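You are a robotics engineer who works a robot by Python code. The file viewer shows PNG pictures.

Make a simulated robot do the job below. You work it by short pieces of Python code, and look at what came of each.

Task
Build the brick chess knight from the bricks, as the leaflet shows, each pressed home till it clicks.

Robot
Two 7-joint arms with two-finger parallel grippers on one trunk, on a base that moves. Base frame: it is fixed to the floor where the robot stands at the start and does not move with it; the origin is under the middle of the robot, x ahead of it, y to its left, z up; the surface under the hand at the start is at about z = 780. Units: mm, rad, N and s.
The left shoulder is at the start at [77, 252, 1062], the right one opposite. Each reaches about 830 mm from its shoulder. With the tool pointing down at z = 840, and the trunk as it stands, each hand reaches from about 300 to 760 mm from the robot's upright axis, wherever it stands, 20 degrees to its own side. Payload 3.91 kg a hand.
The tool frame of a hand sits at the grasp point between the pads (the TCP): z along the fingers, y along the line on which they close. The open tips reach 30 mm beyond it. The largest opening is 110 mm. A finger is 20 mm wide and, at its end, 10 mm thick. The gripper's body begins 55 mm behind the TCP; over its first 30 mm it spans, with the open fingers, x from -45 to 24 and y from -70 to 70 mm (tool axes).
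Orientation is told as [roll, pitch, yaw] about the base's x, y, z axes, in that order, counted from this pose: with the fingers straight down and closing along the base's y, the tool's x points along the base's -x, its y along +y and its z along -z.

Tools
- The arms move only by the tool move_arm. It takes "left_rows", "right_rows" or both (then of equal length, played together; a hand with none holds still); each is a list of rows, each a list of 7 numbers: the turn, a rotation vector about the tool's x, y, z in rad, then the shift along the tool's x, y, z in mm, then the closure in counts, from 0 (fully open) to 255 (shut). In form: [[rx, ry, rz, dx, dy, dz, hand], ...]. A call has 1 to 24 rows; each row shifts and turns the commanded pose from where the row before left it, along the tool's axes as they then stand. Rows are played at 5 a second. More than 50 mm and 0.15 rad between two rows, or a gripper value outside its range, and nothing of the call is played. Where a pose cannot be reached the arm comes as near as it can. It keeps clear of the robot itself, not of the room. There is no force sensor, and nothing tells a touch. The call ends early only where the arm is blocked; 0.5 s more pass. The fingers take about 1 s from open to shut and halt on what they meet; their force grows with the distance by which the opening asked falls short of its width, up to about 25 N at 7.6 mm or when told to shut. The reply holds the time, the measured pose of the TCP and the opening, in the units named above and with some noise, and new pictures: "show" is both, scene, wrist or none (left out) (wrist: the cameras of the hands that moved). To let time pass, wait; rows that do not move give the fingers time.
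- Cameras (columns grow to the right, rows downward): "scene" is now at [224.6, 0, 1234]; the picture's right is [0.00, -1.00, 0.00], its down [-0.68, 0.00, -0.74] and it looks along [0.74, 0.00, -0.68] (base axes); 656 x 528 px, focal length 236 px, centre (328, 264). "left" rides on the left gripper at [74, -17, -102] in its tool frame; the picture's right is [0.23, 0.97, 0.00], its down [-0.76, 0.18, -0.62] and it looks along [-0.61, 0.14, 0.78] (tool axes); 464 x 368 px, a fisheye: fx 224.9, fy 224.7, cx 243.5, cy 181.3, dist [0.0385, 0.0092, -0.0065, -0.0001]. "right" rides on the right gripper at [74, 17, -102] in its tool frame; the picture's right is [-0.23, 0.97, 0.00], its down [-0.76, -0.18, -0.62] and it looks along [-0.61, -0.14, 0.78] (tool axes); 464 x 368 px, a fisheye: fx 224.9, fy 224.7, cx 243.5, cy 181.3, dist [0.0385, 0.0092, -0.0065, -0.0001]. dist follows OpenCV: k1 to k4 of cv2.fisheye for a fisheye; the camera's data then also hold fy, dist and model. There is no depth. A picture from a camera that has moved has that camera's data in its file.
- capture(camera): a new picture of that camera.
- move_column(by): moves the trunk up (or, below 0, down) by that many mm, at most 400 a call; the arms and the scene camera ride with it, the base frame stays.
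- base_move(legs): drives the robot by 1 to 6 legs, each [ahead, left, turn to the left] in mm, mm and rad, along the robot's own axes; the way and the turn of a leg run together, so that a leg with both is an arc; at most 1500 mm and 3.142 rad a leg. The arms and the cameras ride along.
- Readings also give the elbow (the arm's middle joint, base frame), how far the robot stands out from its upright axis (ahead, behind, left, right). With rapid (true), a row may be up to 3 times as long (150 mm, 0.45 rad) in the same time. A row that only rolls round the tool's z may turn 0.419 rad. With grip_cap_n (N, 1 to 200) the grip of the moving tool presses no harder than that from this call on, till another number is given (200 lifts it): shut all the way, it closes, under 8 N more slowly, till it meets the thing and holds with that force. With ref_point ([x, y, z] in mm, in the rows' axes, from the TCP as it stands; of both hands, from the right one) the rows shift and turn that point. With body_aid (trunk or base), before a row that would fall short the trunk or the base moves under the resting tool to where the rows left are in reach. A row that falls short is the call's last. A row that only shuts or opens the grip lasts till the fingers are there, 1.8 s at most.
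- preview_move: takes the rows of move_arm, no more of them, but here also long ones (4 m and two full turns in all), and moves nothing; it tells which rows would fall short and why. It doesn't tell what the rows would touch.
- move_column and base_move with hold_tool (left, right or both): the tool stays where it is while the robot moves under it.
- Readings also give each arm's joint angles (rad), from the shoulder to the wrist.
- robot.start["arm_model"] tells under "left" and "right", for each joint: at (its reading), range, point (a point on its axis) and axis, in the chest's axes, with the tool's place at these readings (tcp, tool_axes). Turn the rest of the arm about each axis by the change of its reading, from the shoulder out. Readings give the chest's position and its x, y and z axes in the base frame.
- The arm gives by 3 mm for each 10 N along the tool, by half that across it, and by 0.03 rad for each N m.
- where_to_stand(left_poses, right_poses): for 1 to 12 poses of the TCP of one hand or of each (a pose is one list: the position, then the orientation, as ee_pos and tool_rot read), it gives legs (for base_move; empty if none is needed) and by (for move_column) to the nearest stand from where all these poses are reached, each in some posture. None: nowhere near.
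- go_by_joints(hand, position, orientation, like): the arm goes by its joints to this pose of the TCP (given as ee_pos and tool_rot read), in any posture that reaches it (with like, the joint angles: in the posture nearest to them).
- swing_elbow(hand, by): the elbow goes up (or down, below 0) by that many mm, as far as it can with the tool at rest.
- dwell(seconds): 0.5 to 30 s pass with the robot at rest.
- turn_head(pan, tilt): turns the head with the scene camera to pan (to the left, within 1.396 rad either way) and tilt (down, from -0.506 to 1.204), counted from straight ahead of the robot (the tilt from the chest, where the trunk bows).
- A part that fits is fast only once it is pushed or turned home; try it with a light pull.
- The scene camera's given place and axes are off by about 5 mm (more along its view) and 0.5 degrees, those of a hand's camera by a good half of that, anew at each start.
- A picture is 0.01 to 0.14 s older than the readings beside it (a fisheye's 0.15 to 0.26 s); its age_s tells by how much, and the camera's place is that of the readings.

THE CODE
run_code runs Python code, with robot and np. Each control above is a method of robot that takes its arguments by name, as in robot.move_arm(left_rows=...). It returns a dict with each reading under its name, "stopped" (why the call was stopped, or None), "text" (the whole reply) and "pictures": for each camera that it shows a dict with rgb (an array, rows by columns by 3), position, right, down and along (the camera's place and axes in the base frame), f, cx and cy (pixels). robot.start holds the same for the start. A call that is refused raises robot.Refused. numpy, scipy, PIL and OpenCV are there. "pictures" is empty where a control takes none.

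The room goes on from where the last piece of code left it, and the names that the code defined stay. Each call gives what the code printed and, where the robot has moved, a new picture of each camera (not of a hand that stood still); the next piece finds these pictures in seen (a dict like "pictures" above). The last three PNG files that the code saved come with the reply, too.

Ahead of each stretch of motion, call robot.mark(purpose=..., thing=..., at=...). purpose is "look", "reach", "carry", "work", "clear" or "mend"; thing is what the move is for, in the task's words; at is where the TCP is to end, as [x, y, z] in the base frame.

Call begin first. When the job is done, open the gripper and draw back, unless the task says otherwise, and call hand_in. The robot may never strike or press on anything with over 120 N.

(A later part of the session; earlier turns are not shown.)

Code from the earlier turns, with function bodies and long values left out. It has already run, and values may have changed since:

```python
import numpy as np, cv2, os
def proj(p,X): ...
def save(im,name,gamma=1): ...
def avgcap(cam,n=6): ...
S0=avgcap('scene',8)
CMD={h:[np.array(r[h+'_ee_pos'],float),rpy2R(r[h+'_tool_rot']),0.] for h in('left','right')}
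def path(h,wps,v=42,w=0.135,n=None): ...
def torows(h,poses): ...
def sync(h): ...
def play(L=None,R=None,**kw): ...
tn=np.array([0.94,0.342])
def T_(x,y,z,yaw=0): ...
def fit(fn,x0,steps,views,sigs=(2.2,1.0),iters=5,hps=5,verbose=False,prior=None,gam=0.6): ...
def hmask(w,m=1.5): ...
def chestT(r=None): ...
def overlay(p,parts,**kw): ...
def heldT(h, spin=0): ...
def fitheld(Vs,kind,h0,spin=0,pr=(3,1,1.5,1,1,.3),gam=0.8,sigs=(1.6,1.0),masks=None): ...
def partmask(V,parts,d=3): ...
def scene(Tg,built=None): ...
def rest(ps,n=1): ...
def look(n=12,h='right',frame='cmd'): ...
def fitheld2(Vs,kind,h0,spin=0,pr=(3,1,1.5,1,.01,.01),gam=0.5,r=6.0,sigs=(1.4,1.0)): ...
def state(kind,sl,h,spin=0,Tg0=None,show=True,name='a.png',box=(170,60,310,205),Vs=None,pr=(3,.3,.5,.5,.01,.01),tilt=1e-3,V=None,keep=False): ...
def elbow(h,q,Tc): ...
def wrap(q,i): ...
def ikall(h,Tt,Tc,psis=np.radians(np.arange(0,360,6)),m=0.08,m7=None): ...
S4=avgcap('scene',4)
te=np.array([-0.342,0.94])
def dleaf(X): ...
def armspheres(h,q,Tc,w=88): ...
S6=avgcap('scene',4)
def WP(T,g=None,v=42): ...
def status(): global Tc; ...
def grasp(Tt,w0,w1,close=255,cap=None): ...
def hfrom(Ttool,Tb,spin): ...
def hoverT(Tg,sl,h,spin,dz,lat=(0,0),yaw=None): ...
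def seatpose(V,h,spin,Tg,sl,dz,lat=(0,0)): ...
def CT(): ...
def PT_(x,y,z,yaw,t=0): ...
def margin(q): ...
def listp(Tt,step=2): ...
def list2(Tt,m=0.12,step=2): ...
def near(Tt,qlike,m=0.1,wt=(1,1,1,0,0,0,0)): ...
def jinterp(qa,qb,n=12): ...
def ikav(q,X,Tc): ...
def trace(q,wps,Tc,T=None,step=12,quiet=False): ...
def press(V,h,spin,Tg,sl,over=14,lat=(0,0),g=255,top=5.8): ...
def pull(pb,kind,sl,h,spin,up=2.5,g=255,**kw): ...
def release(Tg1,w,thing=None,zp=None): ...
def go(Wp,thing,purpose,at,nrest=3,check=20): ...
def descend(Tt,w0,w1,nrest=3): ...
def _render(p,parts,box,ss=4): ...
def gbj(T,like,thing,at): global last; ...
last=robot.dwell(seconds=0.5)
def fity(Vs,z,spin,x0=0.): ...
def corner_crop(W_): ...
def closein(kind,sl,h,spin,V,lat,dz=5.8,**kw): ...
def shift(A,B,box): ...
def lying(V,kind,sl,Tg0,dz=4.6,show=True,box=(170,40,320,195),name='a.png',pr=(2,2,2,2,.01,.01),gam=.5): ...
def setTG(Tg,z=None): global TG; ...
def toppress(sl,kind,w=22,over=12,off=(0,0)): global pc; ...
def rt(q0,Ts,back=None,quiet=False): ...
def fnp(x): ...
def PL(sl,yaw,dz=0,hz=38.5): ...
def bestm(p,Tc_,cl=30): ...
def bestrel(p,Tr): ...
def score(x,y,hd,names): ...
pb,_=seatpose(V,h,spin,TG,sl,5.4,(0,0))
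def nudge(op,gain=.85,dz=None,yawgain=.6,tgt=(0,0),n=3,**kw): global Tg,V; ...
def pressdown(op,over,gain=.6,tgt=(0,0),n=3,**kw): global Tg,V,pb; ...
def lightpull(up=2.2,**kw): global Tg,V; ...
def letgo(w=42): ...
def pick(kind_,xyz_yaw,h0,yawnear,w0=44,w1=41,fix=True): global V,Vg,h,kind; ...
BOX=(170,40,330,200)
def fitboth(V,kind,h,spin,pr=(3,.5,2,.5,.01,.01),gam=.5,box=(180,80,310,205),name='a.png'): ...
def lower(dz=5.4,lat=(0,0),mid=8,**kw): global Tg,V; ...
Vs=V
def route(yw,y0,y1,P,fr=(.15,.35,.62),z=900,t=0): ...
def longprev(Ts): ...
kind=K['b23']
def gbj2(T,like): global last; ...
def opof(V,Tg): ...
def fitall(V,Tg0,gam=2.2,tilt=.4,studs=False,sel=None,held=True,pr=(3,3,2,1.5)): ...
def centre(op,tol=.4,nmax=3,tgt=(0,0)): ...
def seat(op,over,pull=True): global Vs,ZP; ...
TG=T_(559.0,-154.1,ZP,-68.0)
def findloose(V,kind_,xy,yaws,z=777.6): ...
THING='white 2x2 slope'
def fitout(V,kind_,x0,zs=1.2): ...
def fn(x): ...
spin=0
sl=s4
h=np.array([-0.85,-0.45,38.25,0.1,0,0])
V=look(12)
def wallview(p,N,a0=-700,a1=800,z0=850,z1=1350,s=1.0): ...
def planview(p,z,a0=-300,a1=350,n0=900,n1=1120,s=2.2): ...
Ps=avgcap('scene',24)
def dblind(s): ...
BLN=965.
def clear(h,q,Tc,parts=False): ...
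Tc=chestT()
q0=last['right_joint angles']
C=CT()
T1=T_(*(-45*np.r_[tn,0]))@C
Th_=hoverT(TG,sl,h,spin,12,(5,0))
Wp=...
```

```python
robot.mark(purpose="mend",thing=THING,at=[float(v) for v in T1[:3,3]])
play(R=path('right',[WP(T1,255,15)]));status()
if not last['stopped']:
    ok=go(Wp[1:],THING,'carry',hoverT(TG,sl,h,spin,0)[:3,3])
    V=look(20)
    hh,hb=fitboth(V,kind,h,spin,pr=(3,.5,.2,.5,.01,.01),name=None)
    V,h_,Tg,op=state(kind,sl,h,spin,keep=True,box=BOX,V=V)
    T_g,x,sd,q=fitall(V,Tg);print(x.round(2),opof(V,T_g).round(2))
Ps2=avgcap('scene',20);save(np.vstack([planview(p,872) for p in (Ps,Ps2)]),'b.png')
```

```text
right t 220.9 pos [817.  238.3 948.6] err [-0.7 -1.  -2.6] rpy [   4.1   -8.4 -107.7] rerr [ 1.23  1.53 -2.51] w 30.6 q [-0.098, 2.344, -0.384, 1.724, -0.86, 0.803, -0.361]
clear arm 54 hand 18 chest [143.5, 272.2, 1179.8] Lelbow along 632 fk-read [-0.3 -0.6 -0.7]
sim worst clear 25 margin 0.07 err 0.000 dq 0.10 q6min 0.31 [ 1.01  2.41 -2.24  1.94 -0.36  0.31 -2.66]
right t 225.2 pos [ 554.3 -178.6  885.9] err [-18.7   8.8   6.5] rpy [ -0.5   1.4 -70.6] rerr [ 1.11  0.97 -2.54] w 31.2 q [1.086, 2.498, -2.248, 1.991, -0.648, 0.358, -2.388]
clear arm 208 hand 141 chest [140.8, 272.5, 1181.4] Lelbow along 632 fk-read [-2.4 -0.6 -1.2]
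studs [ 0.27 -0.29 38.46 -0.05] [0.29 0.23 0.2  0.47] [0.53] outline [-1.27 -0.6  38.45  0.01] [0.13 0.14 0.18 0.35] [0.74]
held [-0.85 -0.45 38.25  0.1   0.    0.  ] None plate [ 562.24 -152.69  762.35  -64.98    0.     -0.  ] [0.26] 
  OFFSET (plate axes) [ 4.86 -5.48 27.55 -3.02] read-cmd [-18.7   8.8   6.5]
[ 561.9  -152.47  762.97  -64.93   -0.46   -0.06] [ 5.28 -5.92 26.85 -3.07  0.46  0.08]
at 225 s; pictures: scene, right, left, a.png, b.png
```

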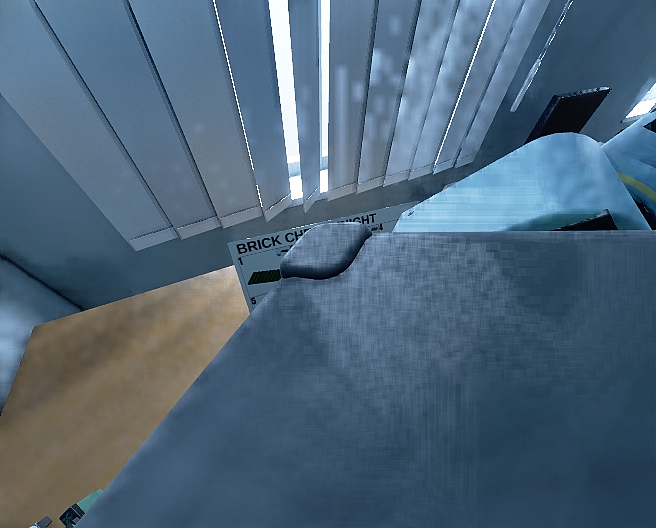

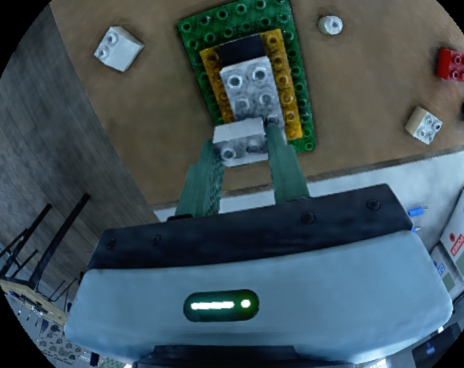

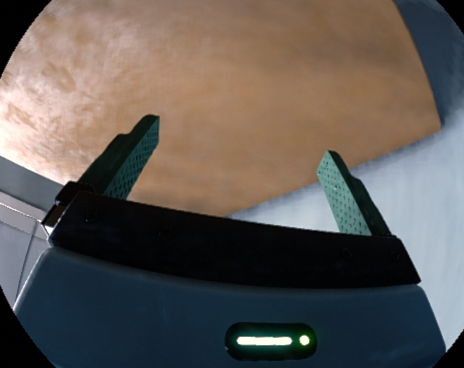

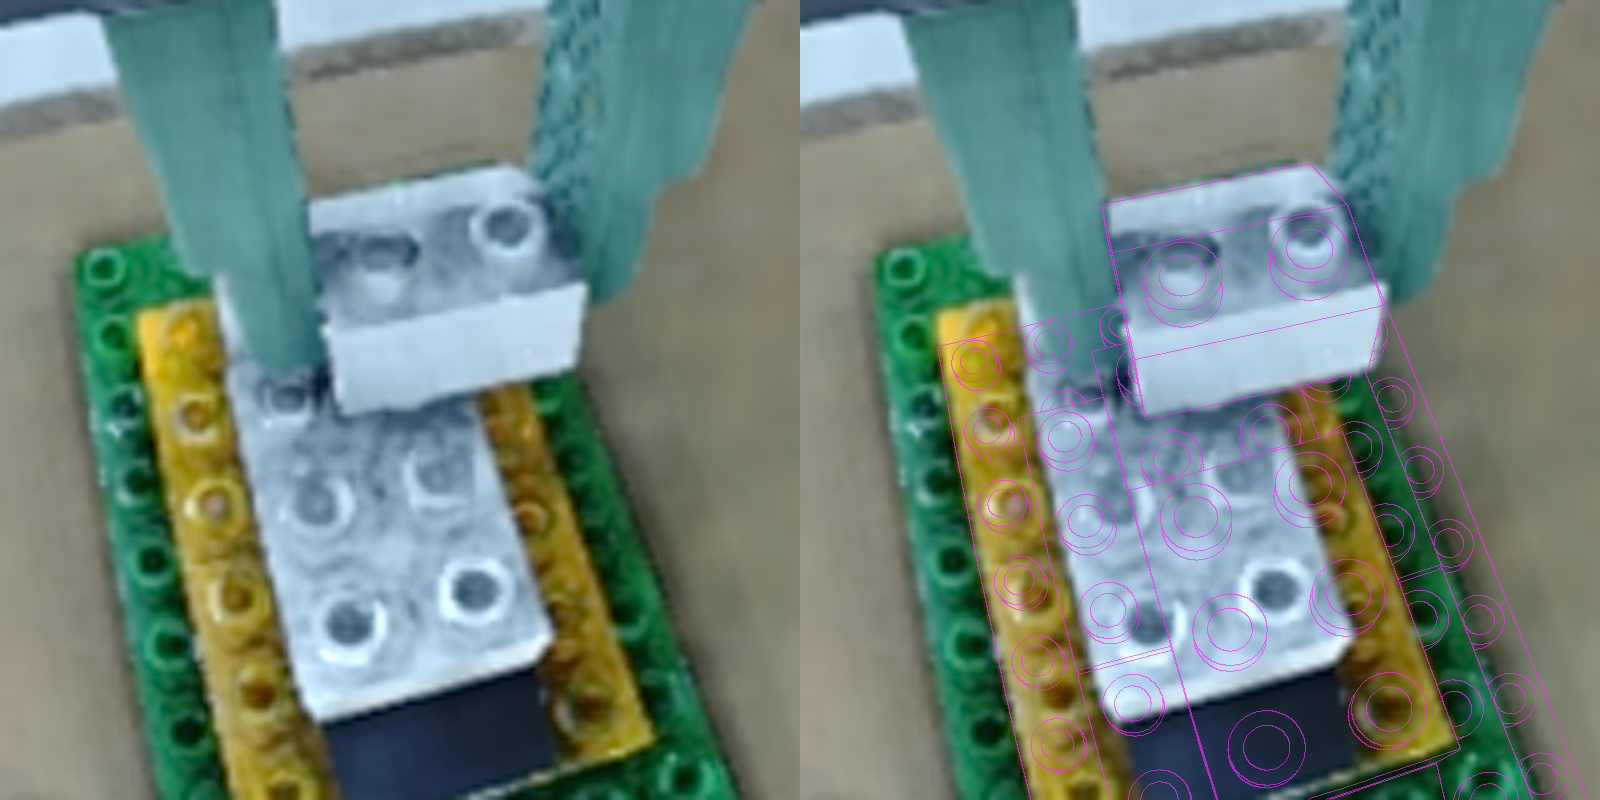

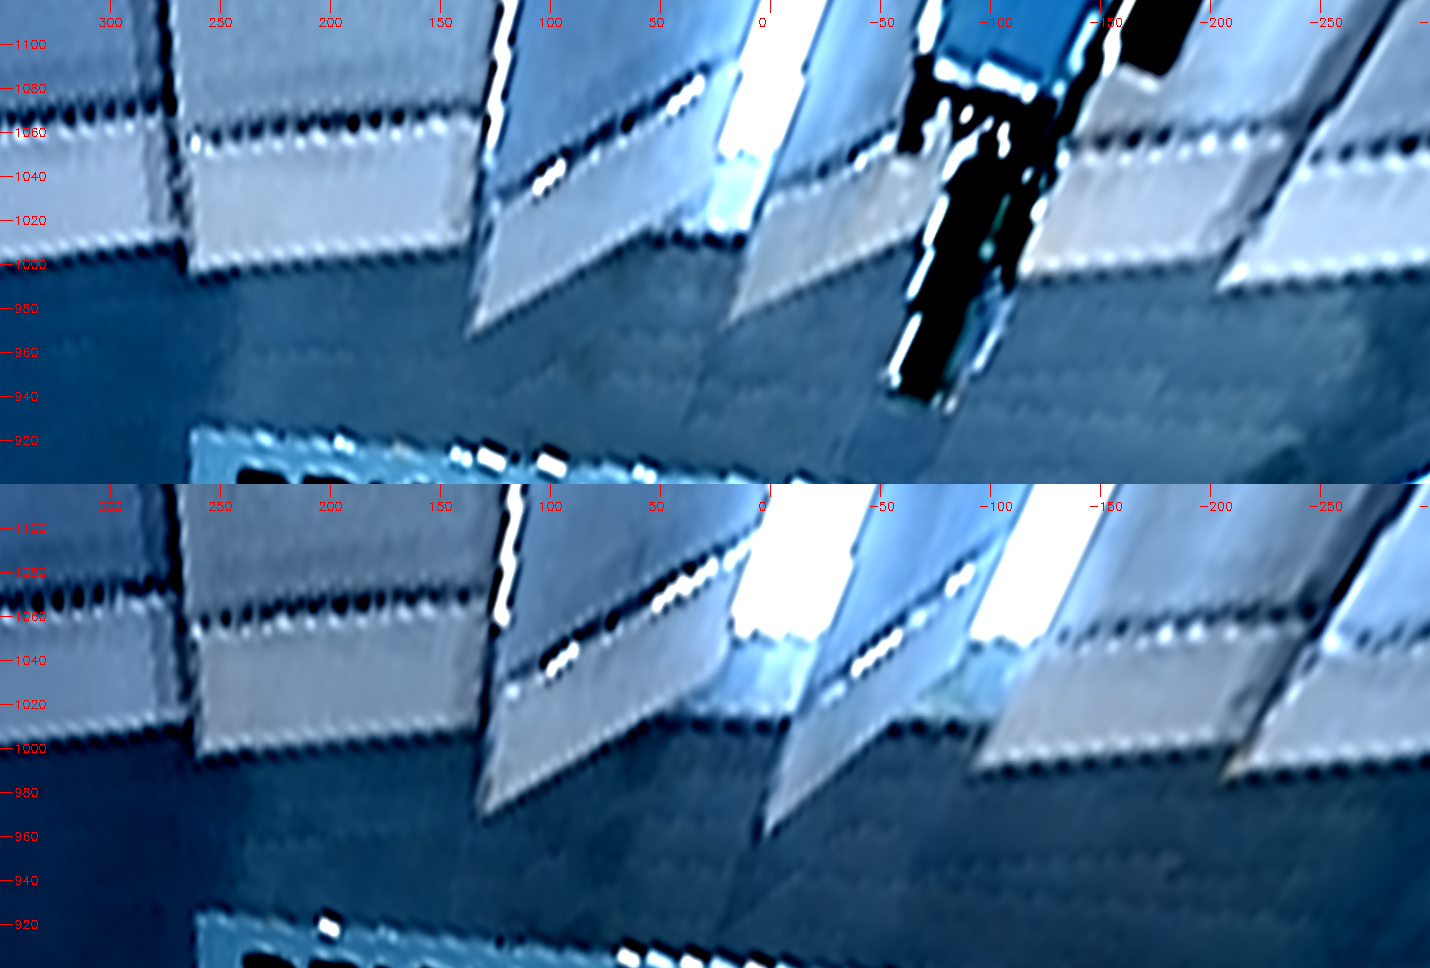

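```python
Vbad=V
C=CT()
robot.mark(purpose="mend",thing=THING,at=[554.,-178.6,905.])
play(R=rest(path('right',[(C[:3,3]+[0,0,24],C[:3,:3],255,12)]),3))
sync('right');status()
V=look(20)
h0=np.array([-2,-.45,37,0,10,0.])
for t in (-12,12):
    h0[4]=t
    hb,sdb,qb=fitheld([V],kind,h0,spin,pr=(6,1,4,2,15,3),gam=2.2,masks=[hmask(V['w'],m=.8)],sigs=(3,2.0,1.4,1.0));print(hb.round(2),sdb.round(2),qb)
    save(overlay(V,[('H',kind,V['tool']@heldT(hb,spin))],s=6,box=(180,80,310,205)),'b.png' if t<0 else 'c.png')
V,h_,Tg,op=state(kind,sl,h,spin,keep=True,box=BOX,V=V)
```

```text
right t 226.3 pos [ 552.7 -179.5  901. ] err [-20.3   7.9  -2.4] rpy [ -0.9   1.4 -70.7] rerr [ 0.96  1.34 -2.59] w 31.0 q [1.052, 2.538, -2.213, 2.012, -0.649, 0.391, -2.386]
clear arm 213 hand 147 chest [141.9, 272.0, 1183.0] Lelbow along 632 fk-read [-0.9  0.8  1.5]
[ 0.44 -0.25 35.39  0.23  7.4  -1.  ] [0.19 0.17 0.37 0.39 0.2  0.5 ] [0.91]
[ 0.4  -0.25 35.48  0.31  7.4  -0.96] [0.18 0.17 0.34 0.45 0.2  0.52] [0.91]
held [-0.85 -0.45 38.25  0.1   0.    0.  ] None plate [ 559.48 -156.44  778.65  -67.99    0.     -0.  ] [0.72] 
  OFFSET (plate axes) [-13.28 -15.98  32.9   -2.6 ] read-cmd [0. 0. 0.]
at 226 s; pictures: scene, right, b.png, c.png, a.png
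```

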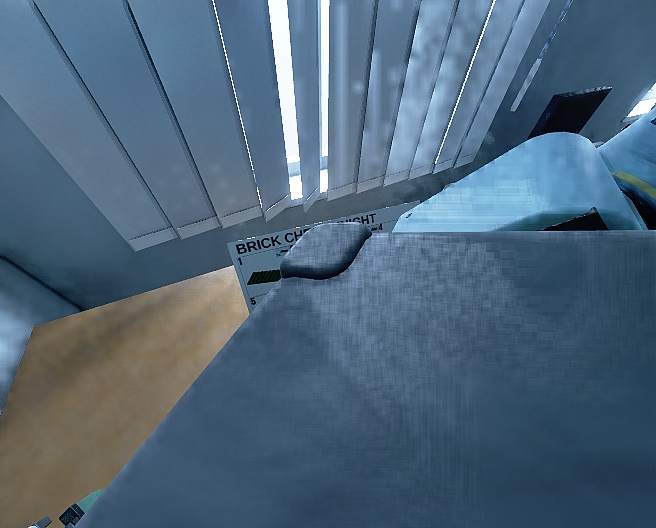

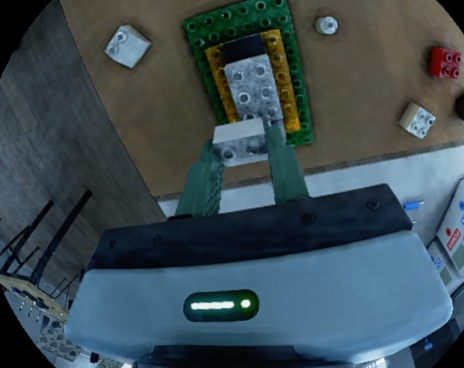

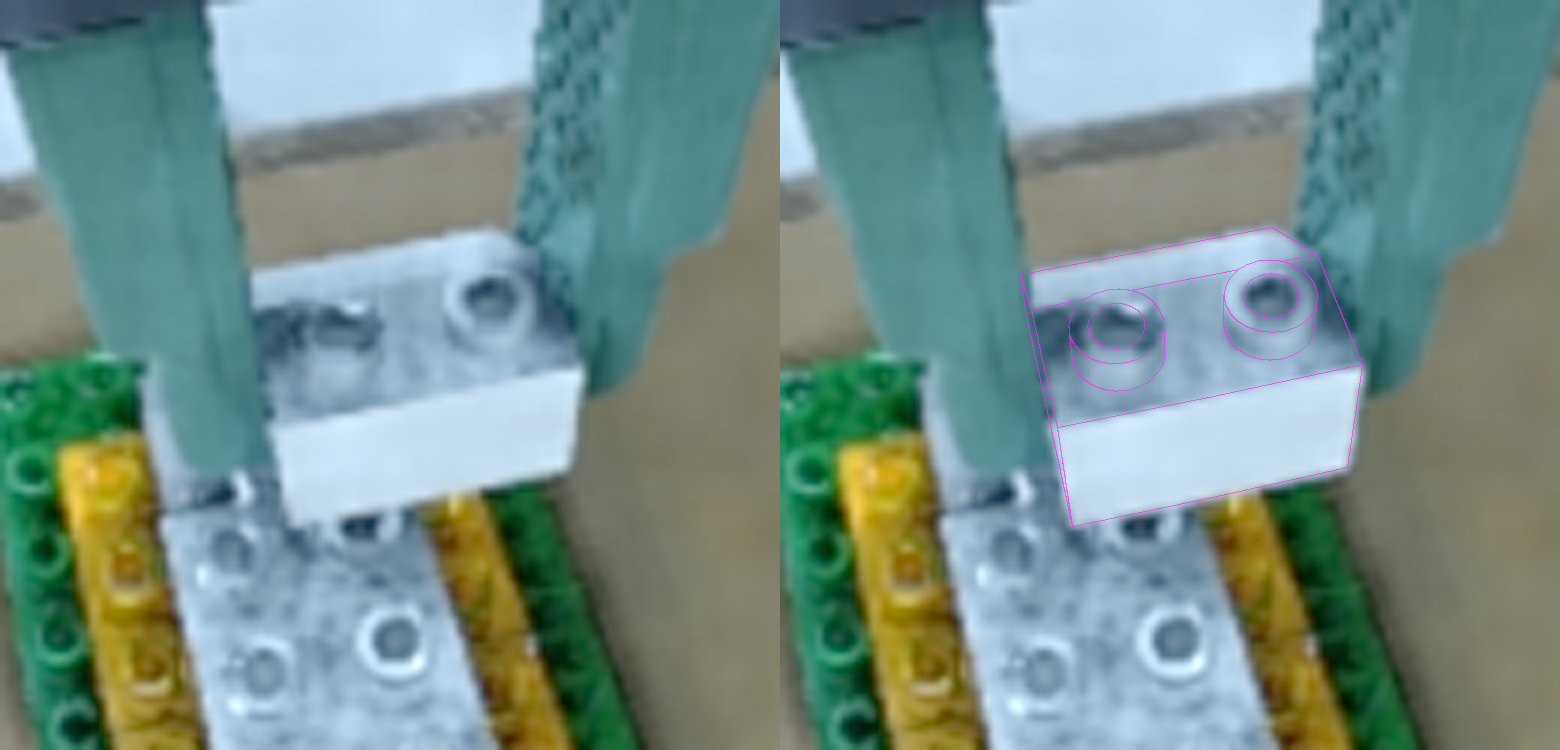

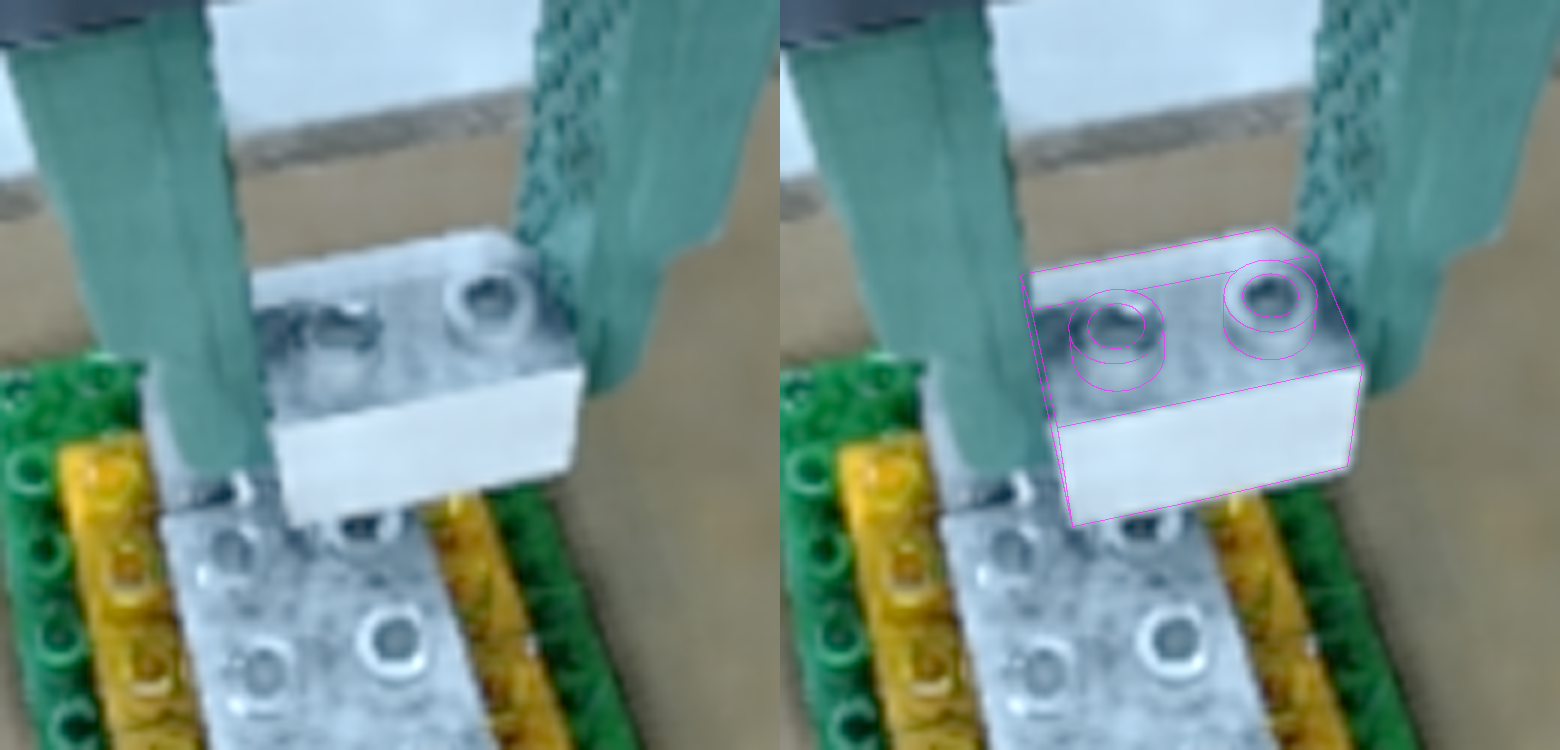

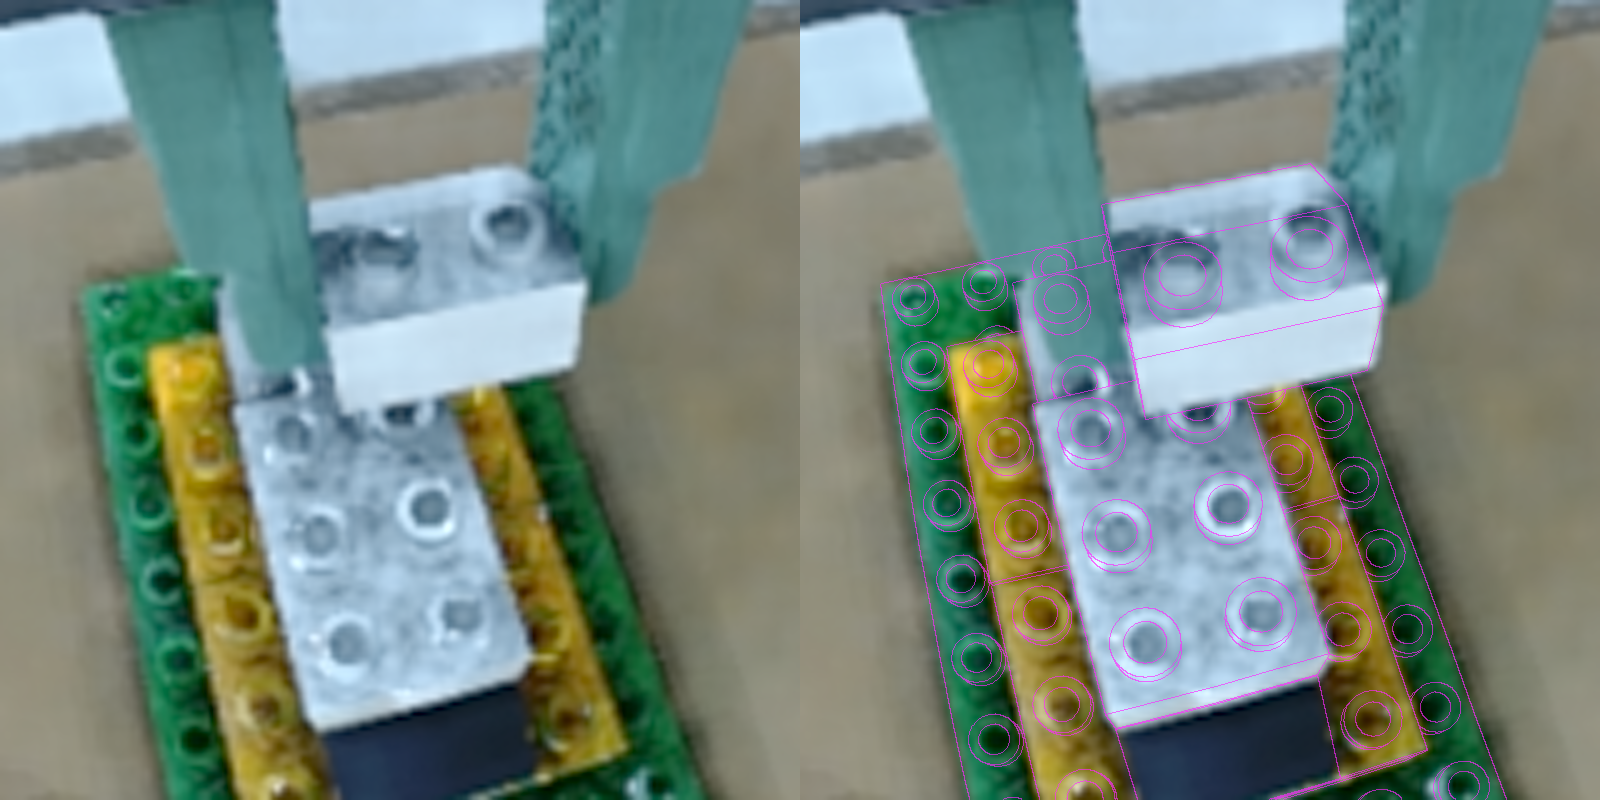

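```python
hb,sdb,qb_=fitheld([V,Vbad],kind,np.array([.4,-.3,35.5,.2,7.4,0]),spin,pr=(6,1,4,1,15,.01),gam=2.2,masks=[hmask(V['w'],m=.8)]*2,sigs=(1.4,1.0));print(hb.round(2),sdb.round(2),qb_)
hs,sd,q=fitheld2([V,Vbad],kind,hb,spin,pr=(3,.5,.01,.5,.01,.01),gam=.5,sigs=(1.0,));print(hs.round(2))
h=hb.copy()
ZP=778.6;print(setTG(Tg))
Tc=chestT();q0=last['right_joint angles']
Ts=[hoverT(TG,sl,h,spin,33,(5,0)),hoverT(TG,sl,h,spin,12,(4,0)),hoverT(TG,sl,h,spin,0)]
q=trace(q0,Ts,Tc)
o=robot.preview_move(right_rows=torows('right',path('right',[WP(T,None,10) for T in Ts+[T_(0,0,-10)@Ts[-1]]])));print(o['text'])
for q in ikall('right',Ts[-1],Tc,psis=np.radians(np.arange(0,360,4)),m=0.0):
    if q[1]>1.5: print(q.round(2),'margin %.2f j%d'%margin(q),elbow('right',q,Tc).round())
```

```text
[ 0.13 -0.62 36.03 -0.7   7.03 -0.  ] [0.15 0.07 0.26 0.16 0.16 0.01] [0.9, 0.9]
[ 0.35 -0.81 36.03 -0.7   7.03 -0.  ]
[ 559.48 -156.46  778.6   -67.99]
  to [ 572. -187.  899.] arm 194 hand 132 j2 0.08 err 0.000 dq 0.12 [ 0.89  2.44 -2.19  2.05 -0.52  0.16 -2.49] E [ 493.  -82. 1376.]
  to [ 572. -186.  878.] arm 186 hand 124 j2 0.16 err 0.000 dq 0.03 [ 0.92  2.38 -2.22  2.03 -0.52  0.11 -2.48] E [ 505.  -88. 1360.]
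  to [ 570. -182.  866.] arm 180 hand 117 j2 0.21 err 0.000 dq 0.02 [ 0.93  2.34 -2.24  2.03 -0.51  0.07 -2.47] E [ 513.  -90. 1351.]
every row is in reach
[-1.09  2.04 -1.23  2.03  1.84  1.11  2.11] margin 0.07 j1 [ 693.   91. 1176.]
[-0.96  2.02 -1.3   2.03  1.82  1.05  2.1 ] margin 0.19 j1 [ 691.   84. 1192.]
[-0.83  2.01 -1.38  2.03  1.79  0.99  2.08] margin 0.32 j1 [ 688.   76. 1208.]
[-0.7   2.   -1.46  2.03  1.77  0.93  2.06] margin 0.45 j1 [ 684.   67. 1223.]
[-0.56  1.99 -1.54  2.03  1.74  0.87  2.05] margin 0.48 j4 [ 679.   59. 1237.]
[-0.42  1.99 -1.63  2.03  1.72  0.81  2.04] margin 0.48 j4 [ 673.   49. 1251.]
[-0.28  2.   -1.72  2.03  1.69  0.75  2.02] margin 0.48 j4 [ 666.   40. 1265.]
[-0.15  2.01 -1.8   2.03  1.67  0.69  2.01] margin 0.48 j4 [ 658.   30. 1277.]
[-0.02  2.03 -1.87  2.03  1.64  0.63  2.01] margin 0.48 j4 [ 649.   20. 1289.]
[ 0.1   2.05 -1.94  2.03  1.61  0.57  2.  ] margin 0.48 j4 [ 640.    9. 1300.]
[ 0.21  2.07 -2.    2.03  1.58  0.51  2.  ] margin 0.48 j4 [ 629.   -1. 1310.]
[ 0.32  2.09 -2.05  2.03  1.55  0.45  2.  ] margin 0.47 j2 [ 618.  -12. 1319.]
[ 0.42  2.12 -2.1   2.03  1.51  0.38  2.  ] margin 0.45 j2 [ 606.  -22. 1327.]
[ 0.51  2.15 -2.13  2.03  1.46  0.32  2.02] margin 0.42 j2 [ 593.  -33. 1333.]
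[ 0.59  2.18 -2.16  2.03  1.4   0.26  2.05] margin 0.38 j2 [ 580.  -43. 1339.]
[ 0.67  2.21 -2.19  2.03  1.31  0.2   2.11] margin 0.35 j2 [ 566.  -54. 1344.]
[ 0.75  2.25 -2.21  2.03  1.16  0.14  2.22] margin 0.32 j2 [ 552.  -64. 1347.]
[ 0.82  2.28 -2.22  2.03  0.85  0.09  2.5 ] margin 0.28 j2 [ 538.  -74. 1349.]
[ 0.89  2.32 -2.23  2.03  0.1   0.06 -3.06] margin -0.06 j7 [ 523.  -84. 1351.]
[ 0.95  2.35 -2.24  2.03 -0.75  0.08 -2.24] margin 0.21 j2 [ 508.  -93. 1351.]
[ 1.02  2.39 -2.24  2.03 -1.12  0.13 -1.91] margin 0.18 j2 [ 493. -103. 1349.]
[ 1.08  2.42 -2.24  2.03 -1.29  0.19 -1.77] margin 0.14 j2 [ 477. -111. 1347.]
[ 1.13  2.46 -2.24  2.03 -1.38  0.25 -1.71] margin 0.11 j2 [ 462. -120. 1343.]
[ 1.19  2.49 -2.24  2.03 -1.45  0.31 -1.67] margin 0.07 j2 [ 447. -127. 1339.]
[ 1.25  2.53 -2.23  2.03 -1.5   0.37 -1.65] margin 0.04 j2 [ 431. -135. 1333.]
[ 1.3   2.56 -2.22  2.03 -1.54  0.43 -1.65] margin 0.00 j2 [ 417. -142. 1326.]
at 226 s; pictures: scene
```

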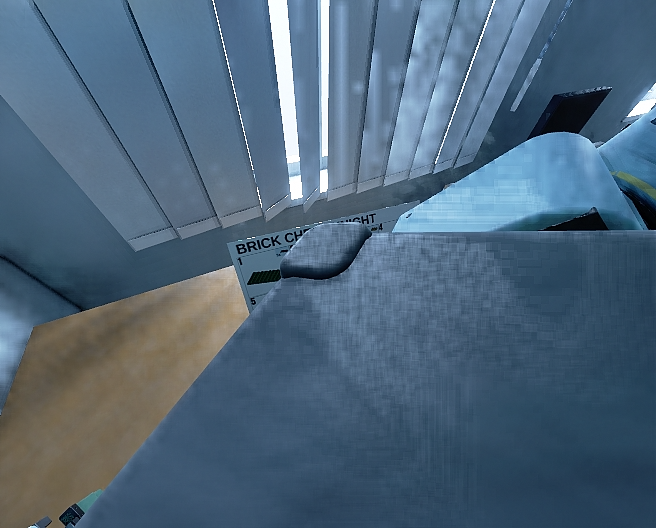

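```python
h=np.array([0.35,-0.35,35.6,0.1,7.3,0])
Ts=[hoverT(TG,sl,h,spin,33,(5,0)),hoverT(TG,sl,h,spin,12,(4,0))]
ok=go([(Ts[0],255,14),(Ts[1],None,11)],THING,'carry',hoverT(TG,sl,h,spin,0)[:3,3])
V=look(20)
hb,sdb,qb_=fitheld([V],kind,h,spin,pr=(6,1,4,1,15,.01),gam=2.2,masks=[hmask(V['w'],m=.8)],sigs=(1.4,1.0));print(hb.round(2),sdb.round(2),qb_)
V,h_,Tg,op=state(kind,sl,h,spin,keep=True,box=BOX,V=V)
T_g,x,sd,q=fitall(V,Tg);print(x.round(2),opof(V,T_g).round(2))
```

```text
sim worst clear 123 margin 0.08 err 0.000 dq 0.12 q6min 0.10 [ 0.92  2.37 -2.22  2.03 -0.51  0.1  -2.47]
right t 227.8 pos [ 571.3 -183.3  876.4] err [-0.4  2.5 -0.8] rpy [ -0.3  -7.  -68. ] rerr [0.12 0.37 0.11] w 31.0 q [0.929, 2.384, -2.218, 2.042, -0.693, 0.112, -2.292]
clear arm 184 hand 122 chest [141.9, 271.9, 1183.0] Lelbow along 632 fk-read [-1.4  0.1  1.4]
[ 2.16 -0.12 32.67 -1.24  7.63 -0.  ] [0.57 0.19 0.88 0.41 0.38 0.01] [0.69]
held [ 0.35 -0.35 35.6   0.1   7.3   0.  ] None plate [ 560.67 -158.67  777.6   -68.24    0.     -0.  ] [0.75] 
  OFFSET (plate axes) [ 1.51 -0.13 13.    0.24] read-cmd [-0.4  2.5 -0.8]
[ 561.38 -158.54  777.16  -67.95    0.62   -0.14] [ 1.51 -0.31 13.37 -0.04 -0.62  0.14]
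at 228 s; pictures: scene, right, a.png
```

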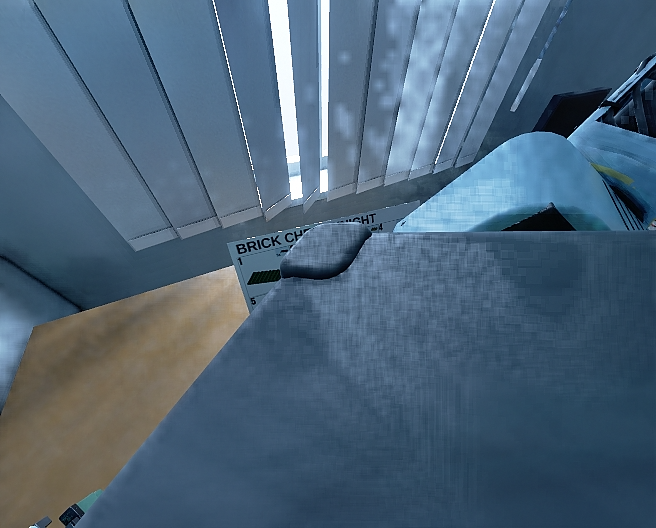

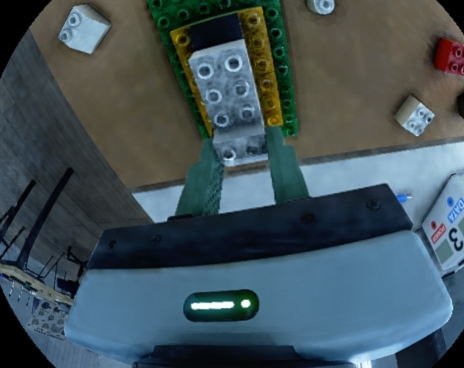

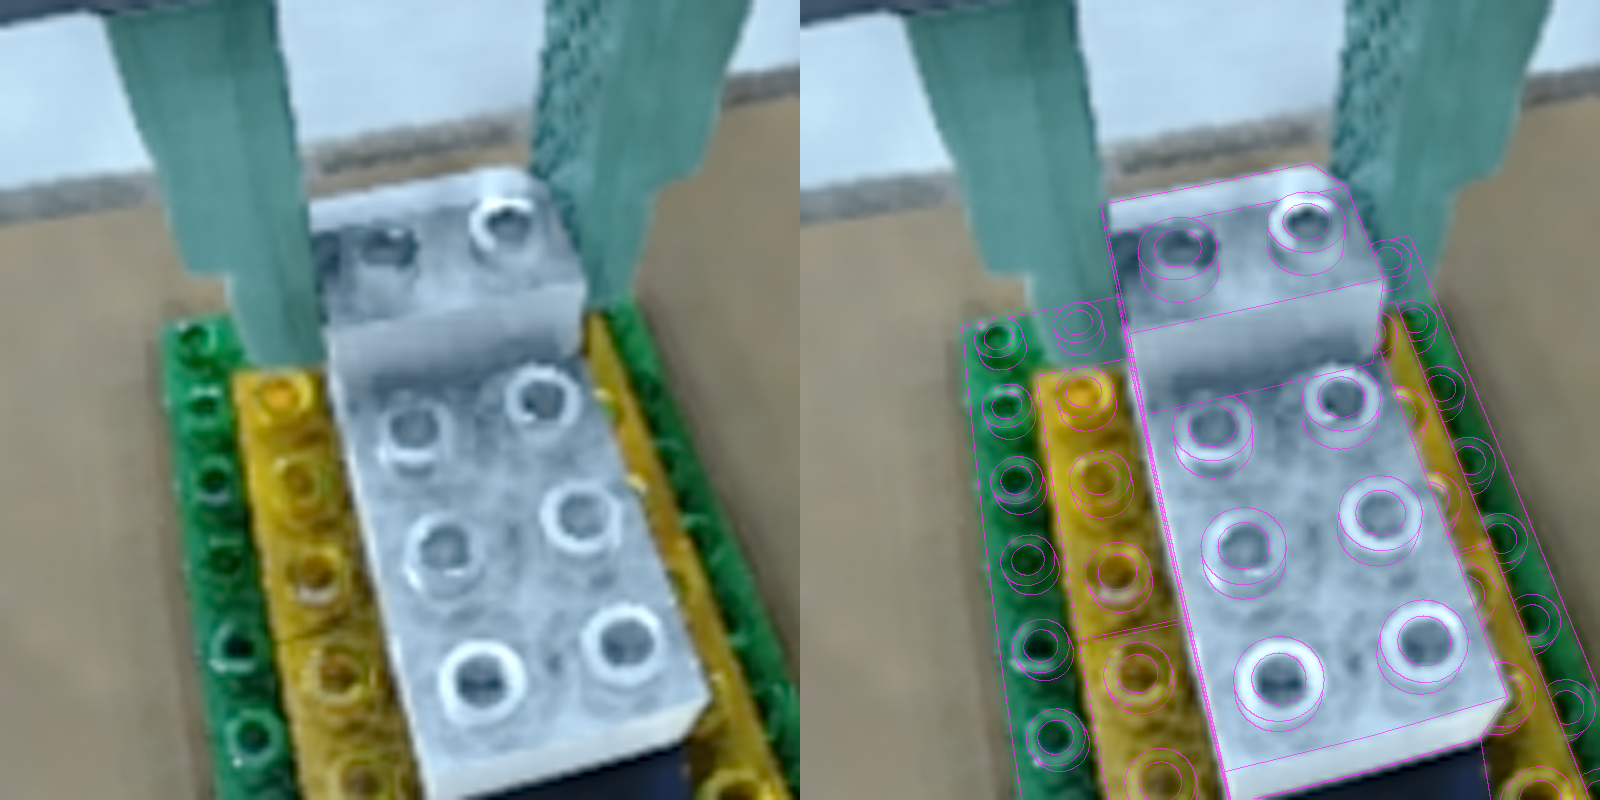

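```python
ZP=777.5;print(setTG(Tg))
op=lower(5.4,(0,0))
op,ok=centre(op,tgt=(-.1,0));print(ok)
T_g,x,sd,q=fitall(V,Tg);print(x.round(2),opof(V,T_g).round(2))
```

```text
[ 560.67 -158.7   777.5   -68.24]
right t 228.9 pos [ 571.2 -182.3  869.9] err [-0.1  2.1  0.4] rpy [ -0.3  -7.  -68. ] rerr [0.18 0.39 0.35] w 31.0 q [0.934, 2.36, -2.229, 2.035, -0.691, 0.093, -2.285]
held [ 0.35 -0.35 35.6   0.1   7.3   0.  ] None plate [ 560.04 -158.    777.3   -68.59    0.     -0.  ] [0.75] 
  OFFSET (plate axes) [0.88 0.52 5.6  0.35] read-cmd [-0.1  2.1  0.4]
right t 229.8 pos [ 569.6 -183.1  869. ] err [-1.   0.7  0.1] rpy [ -0.3  -7.  -68.5] rerr [0.13 0.37 0.04] w 31.0 q [0.934, 2.356, -2.232, 2.037, -0.688, 0.087, -2.279]
held [ 0.35 -0.35 35.6   0.1   7.3   0.  ] None plate [ 560.26 -157.43  778.05  -68.21    0.     -0.  ] [0.76] 
  OFFSET (plate axes) [ 0.47 -0.57  4.25 -0.24] read-cmd [-1.   0.7  0.1]
right t 230.7 pos [ 570.2 -180.9  869.1] err [-0.6  2.2 -0.5] rpy [ -0.3  -7.2 -68.5] rerr [ 0.02  0.33 -0.1 ] w 31.0 q [0.929, 2.358, -2.227, 2.04, -0.688, 0.087, -2.278]
held [ 0.35 -0.35 35.6   0.1   7.3   0.  ] None plate [ 560.44 -157.39  777.87  -68.06    0.     -0.  ] [0.75] 
  OFFSET (plate axes) [-0.06 -0.33  5.18 -0.25] read-cmd [-0.6  2.2 -0.5]
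True
[ 561.01 -157.49  777.43  -67.8     0.46   -0.46] [ 0.08 -0.52  5.37 -0.51 -0.46  0.46]
at 231 s; pictures: scene, right, a.png
```

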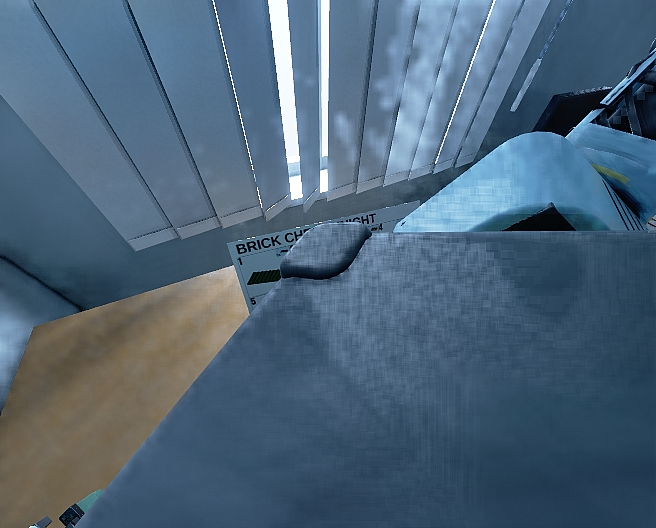

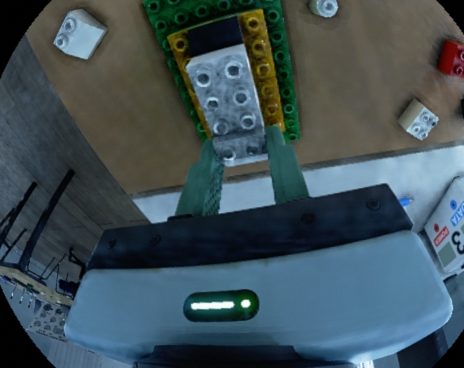

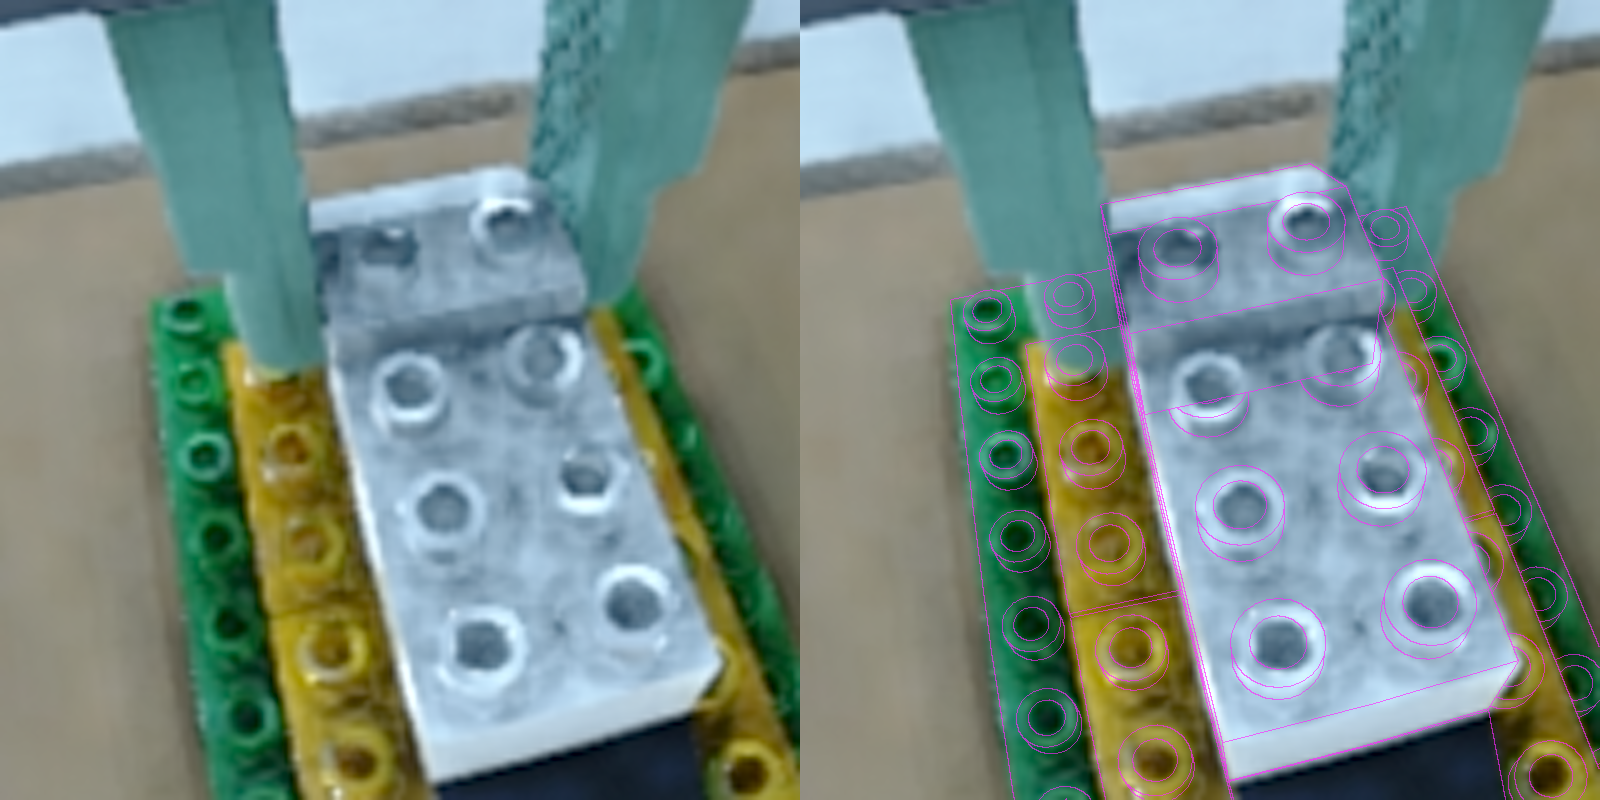

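```python
def pressdown(op,over,gain=.6,tgt=(0,0),n=3,**kw):
    global V,Tg,pb
    C=CT();d=TG[:3,:2]@((np.array(tgt)-op[:2])*gain);d[2]=0;Rn=C[:3,:3]
    pb=C[:3,3]+d-[0,0,op[2]]
    Cv=Rn@np.diag([.5,.5,1])@Rn.T@np.array([0,0,-1.]);Cv/=-Cv[2]
    robot.mark(purpose="work",thing=THING,at=[float(v) for v in pb])
    zs=[z for z in (4.2,2.8) if z<op[2]-.3]+list(np.linspace(2.8,-over,int(np.ceil((2.8+over)/3.6))+1)[1:])
    play(R=rest([(pb+[0,0,z]+np.r_[Cv[:2],0]*max(0,1.5-z),Rn,255) for z in zs],n))
    V,h_,Tg,op=state(kind,sl,h,spin,keep=True,box=BOX,**kw)
    hh,hb=fitboth(V,kind,h,spin,pr=(3,.3,1.5,.5,.01,.01),gam=.4,name=None);print('w',V['w'])
    return op
op[1]=-.45
op=seat(op,10)
print(shift(Vs,V,(215,135,268,165)))
```

```text
right t 232.6 pos [ 571.3 -179.9  867. ] err [-0.1  3.8 12.6] rpy [ -0.1  -7.6 -68.5] rerr [-0.34 -0.   -0.14] w 31.0 q [0.925, 2.34, -2.231, 2.035, -0.688, 0.068, -2.269]
held [ 0.35 -0.35 35.6   0.1   7.3   0.  ] None plate [ 559.69 -158.27  765.55  -67.92    0.     -0.  ] [0.76] 
  OFFSET (plate axes) [ 0.17  0.88  2.32 -0.38] read-cmd [-0.1  3.8 12.6]
studs [ 0.11 -0.25 34.32  0.42] [0.59 0.15 1.   0.43] [0.77] outline [ 0.58 -0.2  34.23  0.15] [0.42 0.14 0.7  0.33] [0.73]
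w 31.0
(array([1.11, 1.12]), 0.7)
at 233 s; pictures: scene, a.png
```

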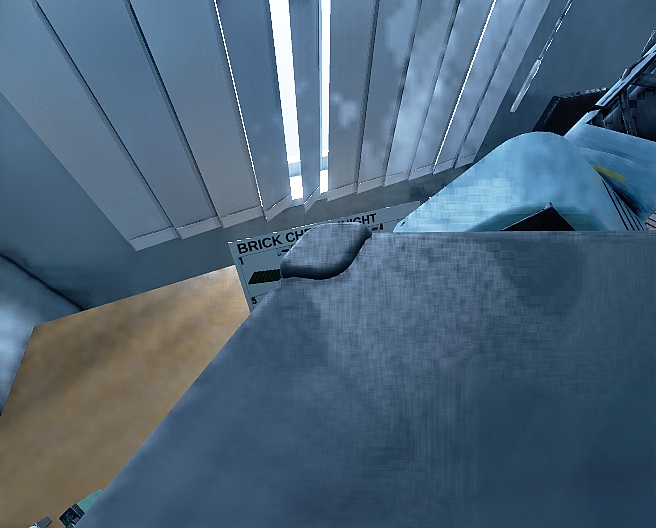

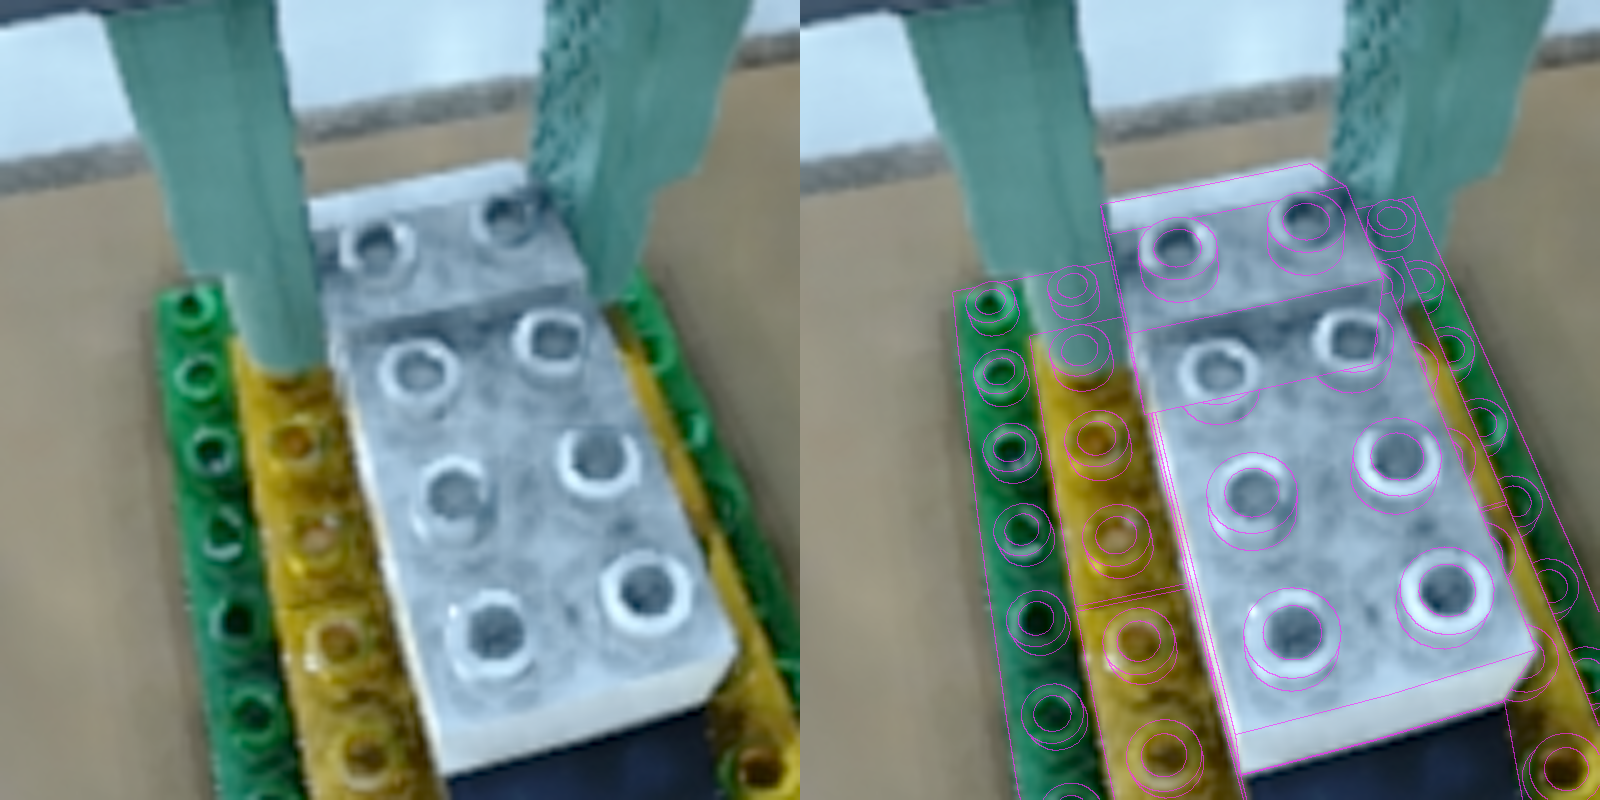

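```python
Vl=V
Rn=CMD['right'][1];p1=pb+[0,0,4.0]
robot.mark(purpose="mend",thing=THING,at=[float(v) for v in p1])
play(R=rest([(pb+[0,0,-3],Rn,255),(p1,Rn,255)],3))
V=look(24)
def fitjoint(V,Tg,h0,pr,gam=2.2):
    """held part fitted with the build drawn behind it"""
    fn=lambda x:[(V,scene(Tg)+[('H',kind,V['tool']@heldT(x,spin))])]
    M=hmask(V['w'],m=.8)*partmask(V,[('H',kind,V['tool']@heldT(h0,spin))],3)
    x,sd,q=fit(fn,h0,[.3,.3,.8,.7,1.5,1.5],[dict(mask=M)],sigs=(1.5,1.0),iters=6,prior=(h0,pr),gam=gam)
    print('joint',x.round(2),sd.round(2),q);return x
h[2]=34.4;h[0]=.45
V,h_,Tg,op=state(kind,sl,h,spin,keep=True,box=BOX,V=V)
h1=fitjoint(V,Tg,h,(3,1,2,1,3,2))
hs,sd,q=fitheld2([V],kind,h,spin,pr=(3,.5,.01,1,.01,.01),gam=.5,sigs=(1.0,));print(hs.round(2))
save(overlay(V,[('H',kind,V['tool']@heldT(h1,spin))],s=8,box=(200,100,285,180)),'b.png')
```

```text
right t 233.7 pos [ 570.  -180.5  868. ] err [-1.1  2.6 -0.4] rpy [ -0.4  -7.  -68.5] rerr [ 0.14  0.5  -0.11] w 31.0 q [0.929, 2.353, -2.225, 2.039, -0.693, 0.086, -2.271]
held [ 0.45 -0.35 34.4   0.1   7.3   0.  ] None plate [ 559.44 -157.81  777.35  -68.21    0.     -0.  ] [0.75] 
  OFFSET (plate axes) [-0.3  1.1  5.7 -0.1] read-cmd [-1.1  2.6 -0.4]
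joint [ 1.21  0.   33.23  0.75  7.51 -0.01] [0.34 0.25 0.54 0.56 0.31 0.62] [0.77]
[ 0.19 -0.26 34.4   0.67  7.3   0.  ]
at 234 s; pictures: scene, a.png, b.png
```

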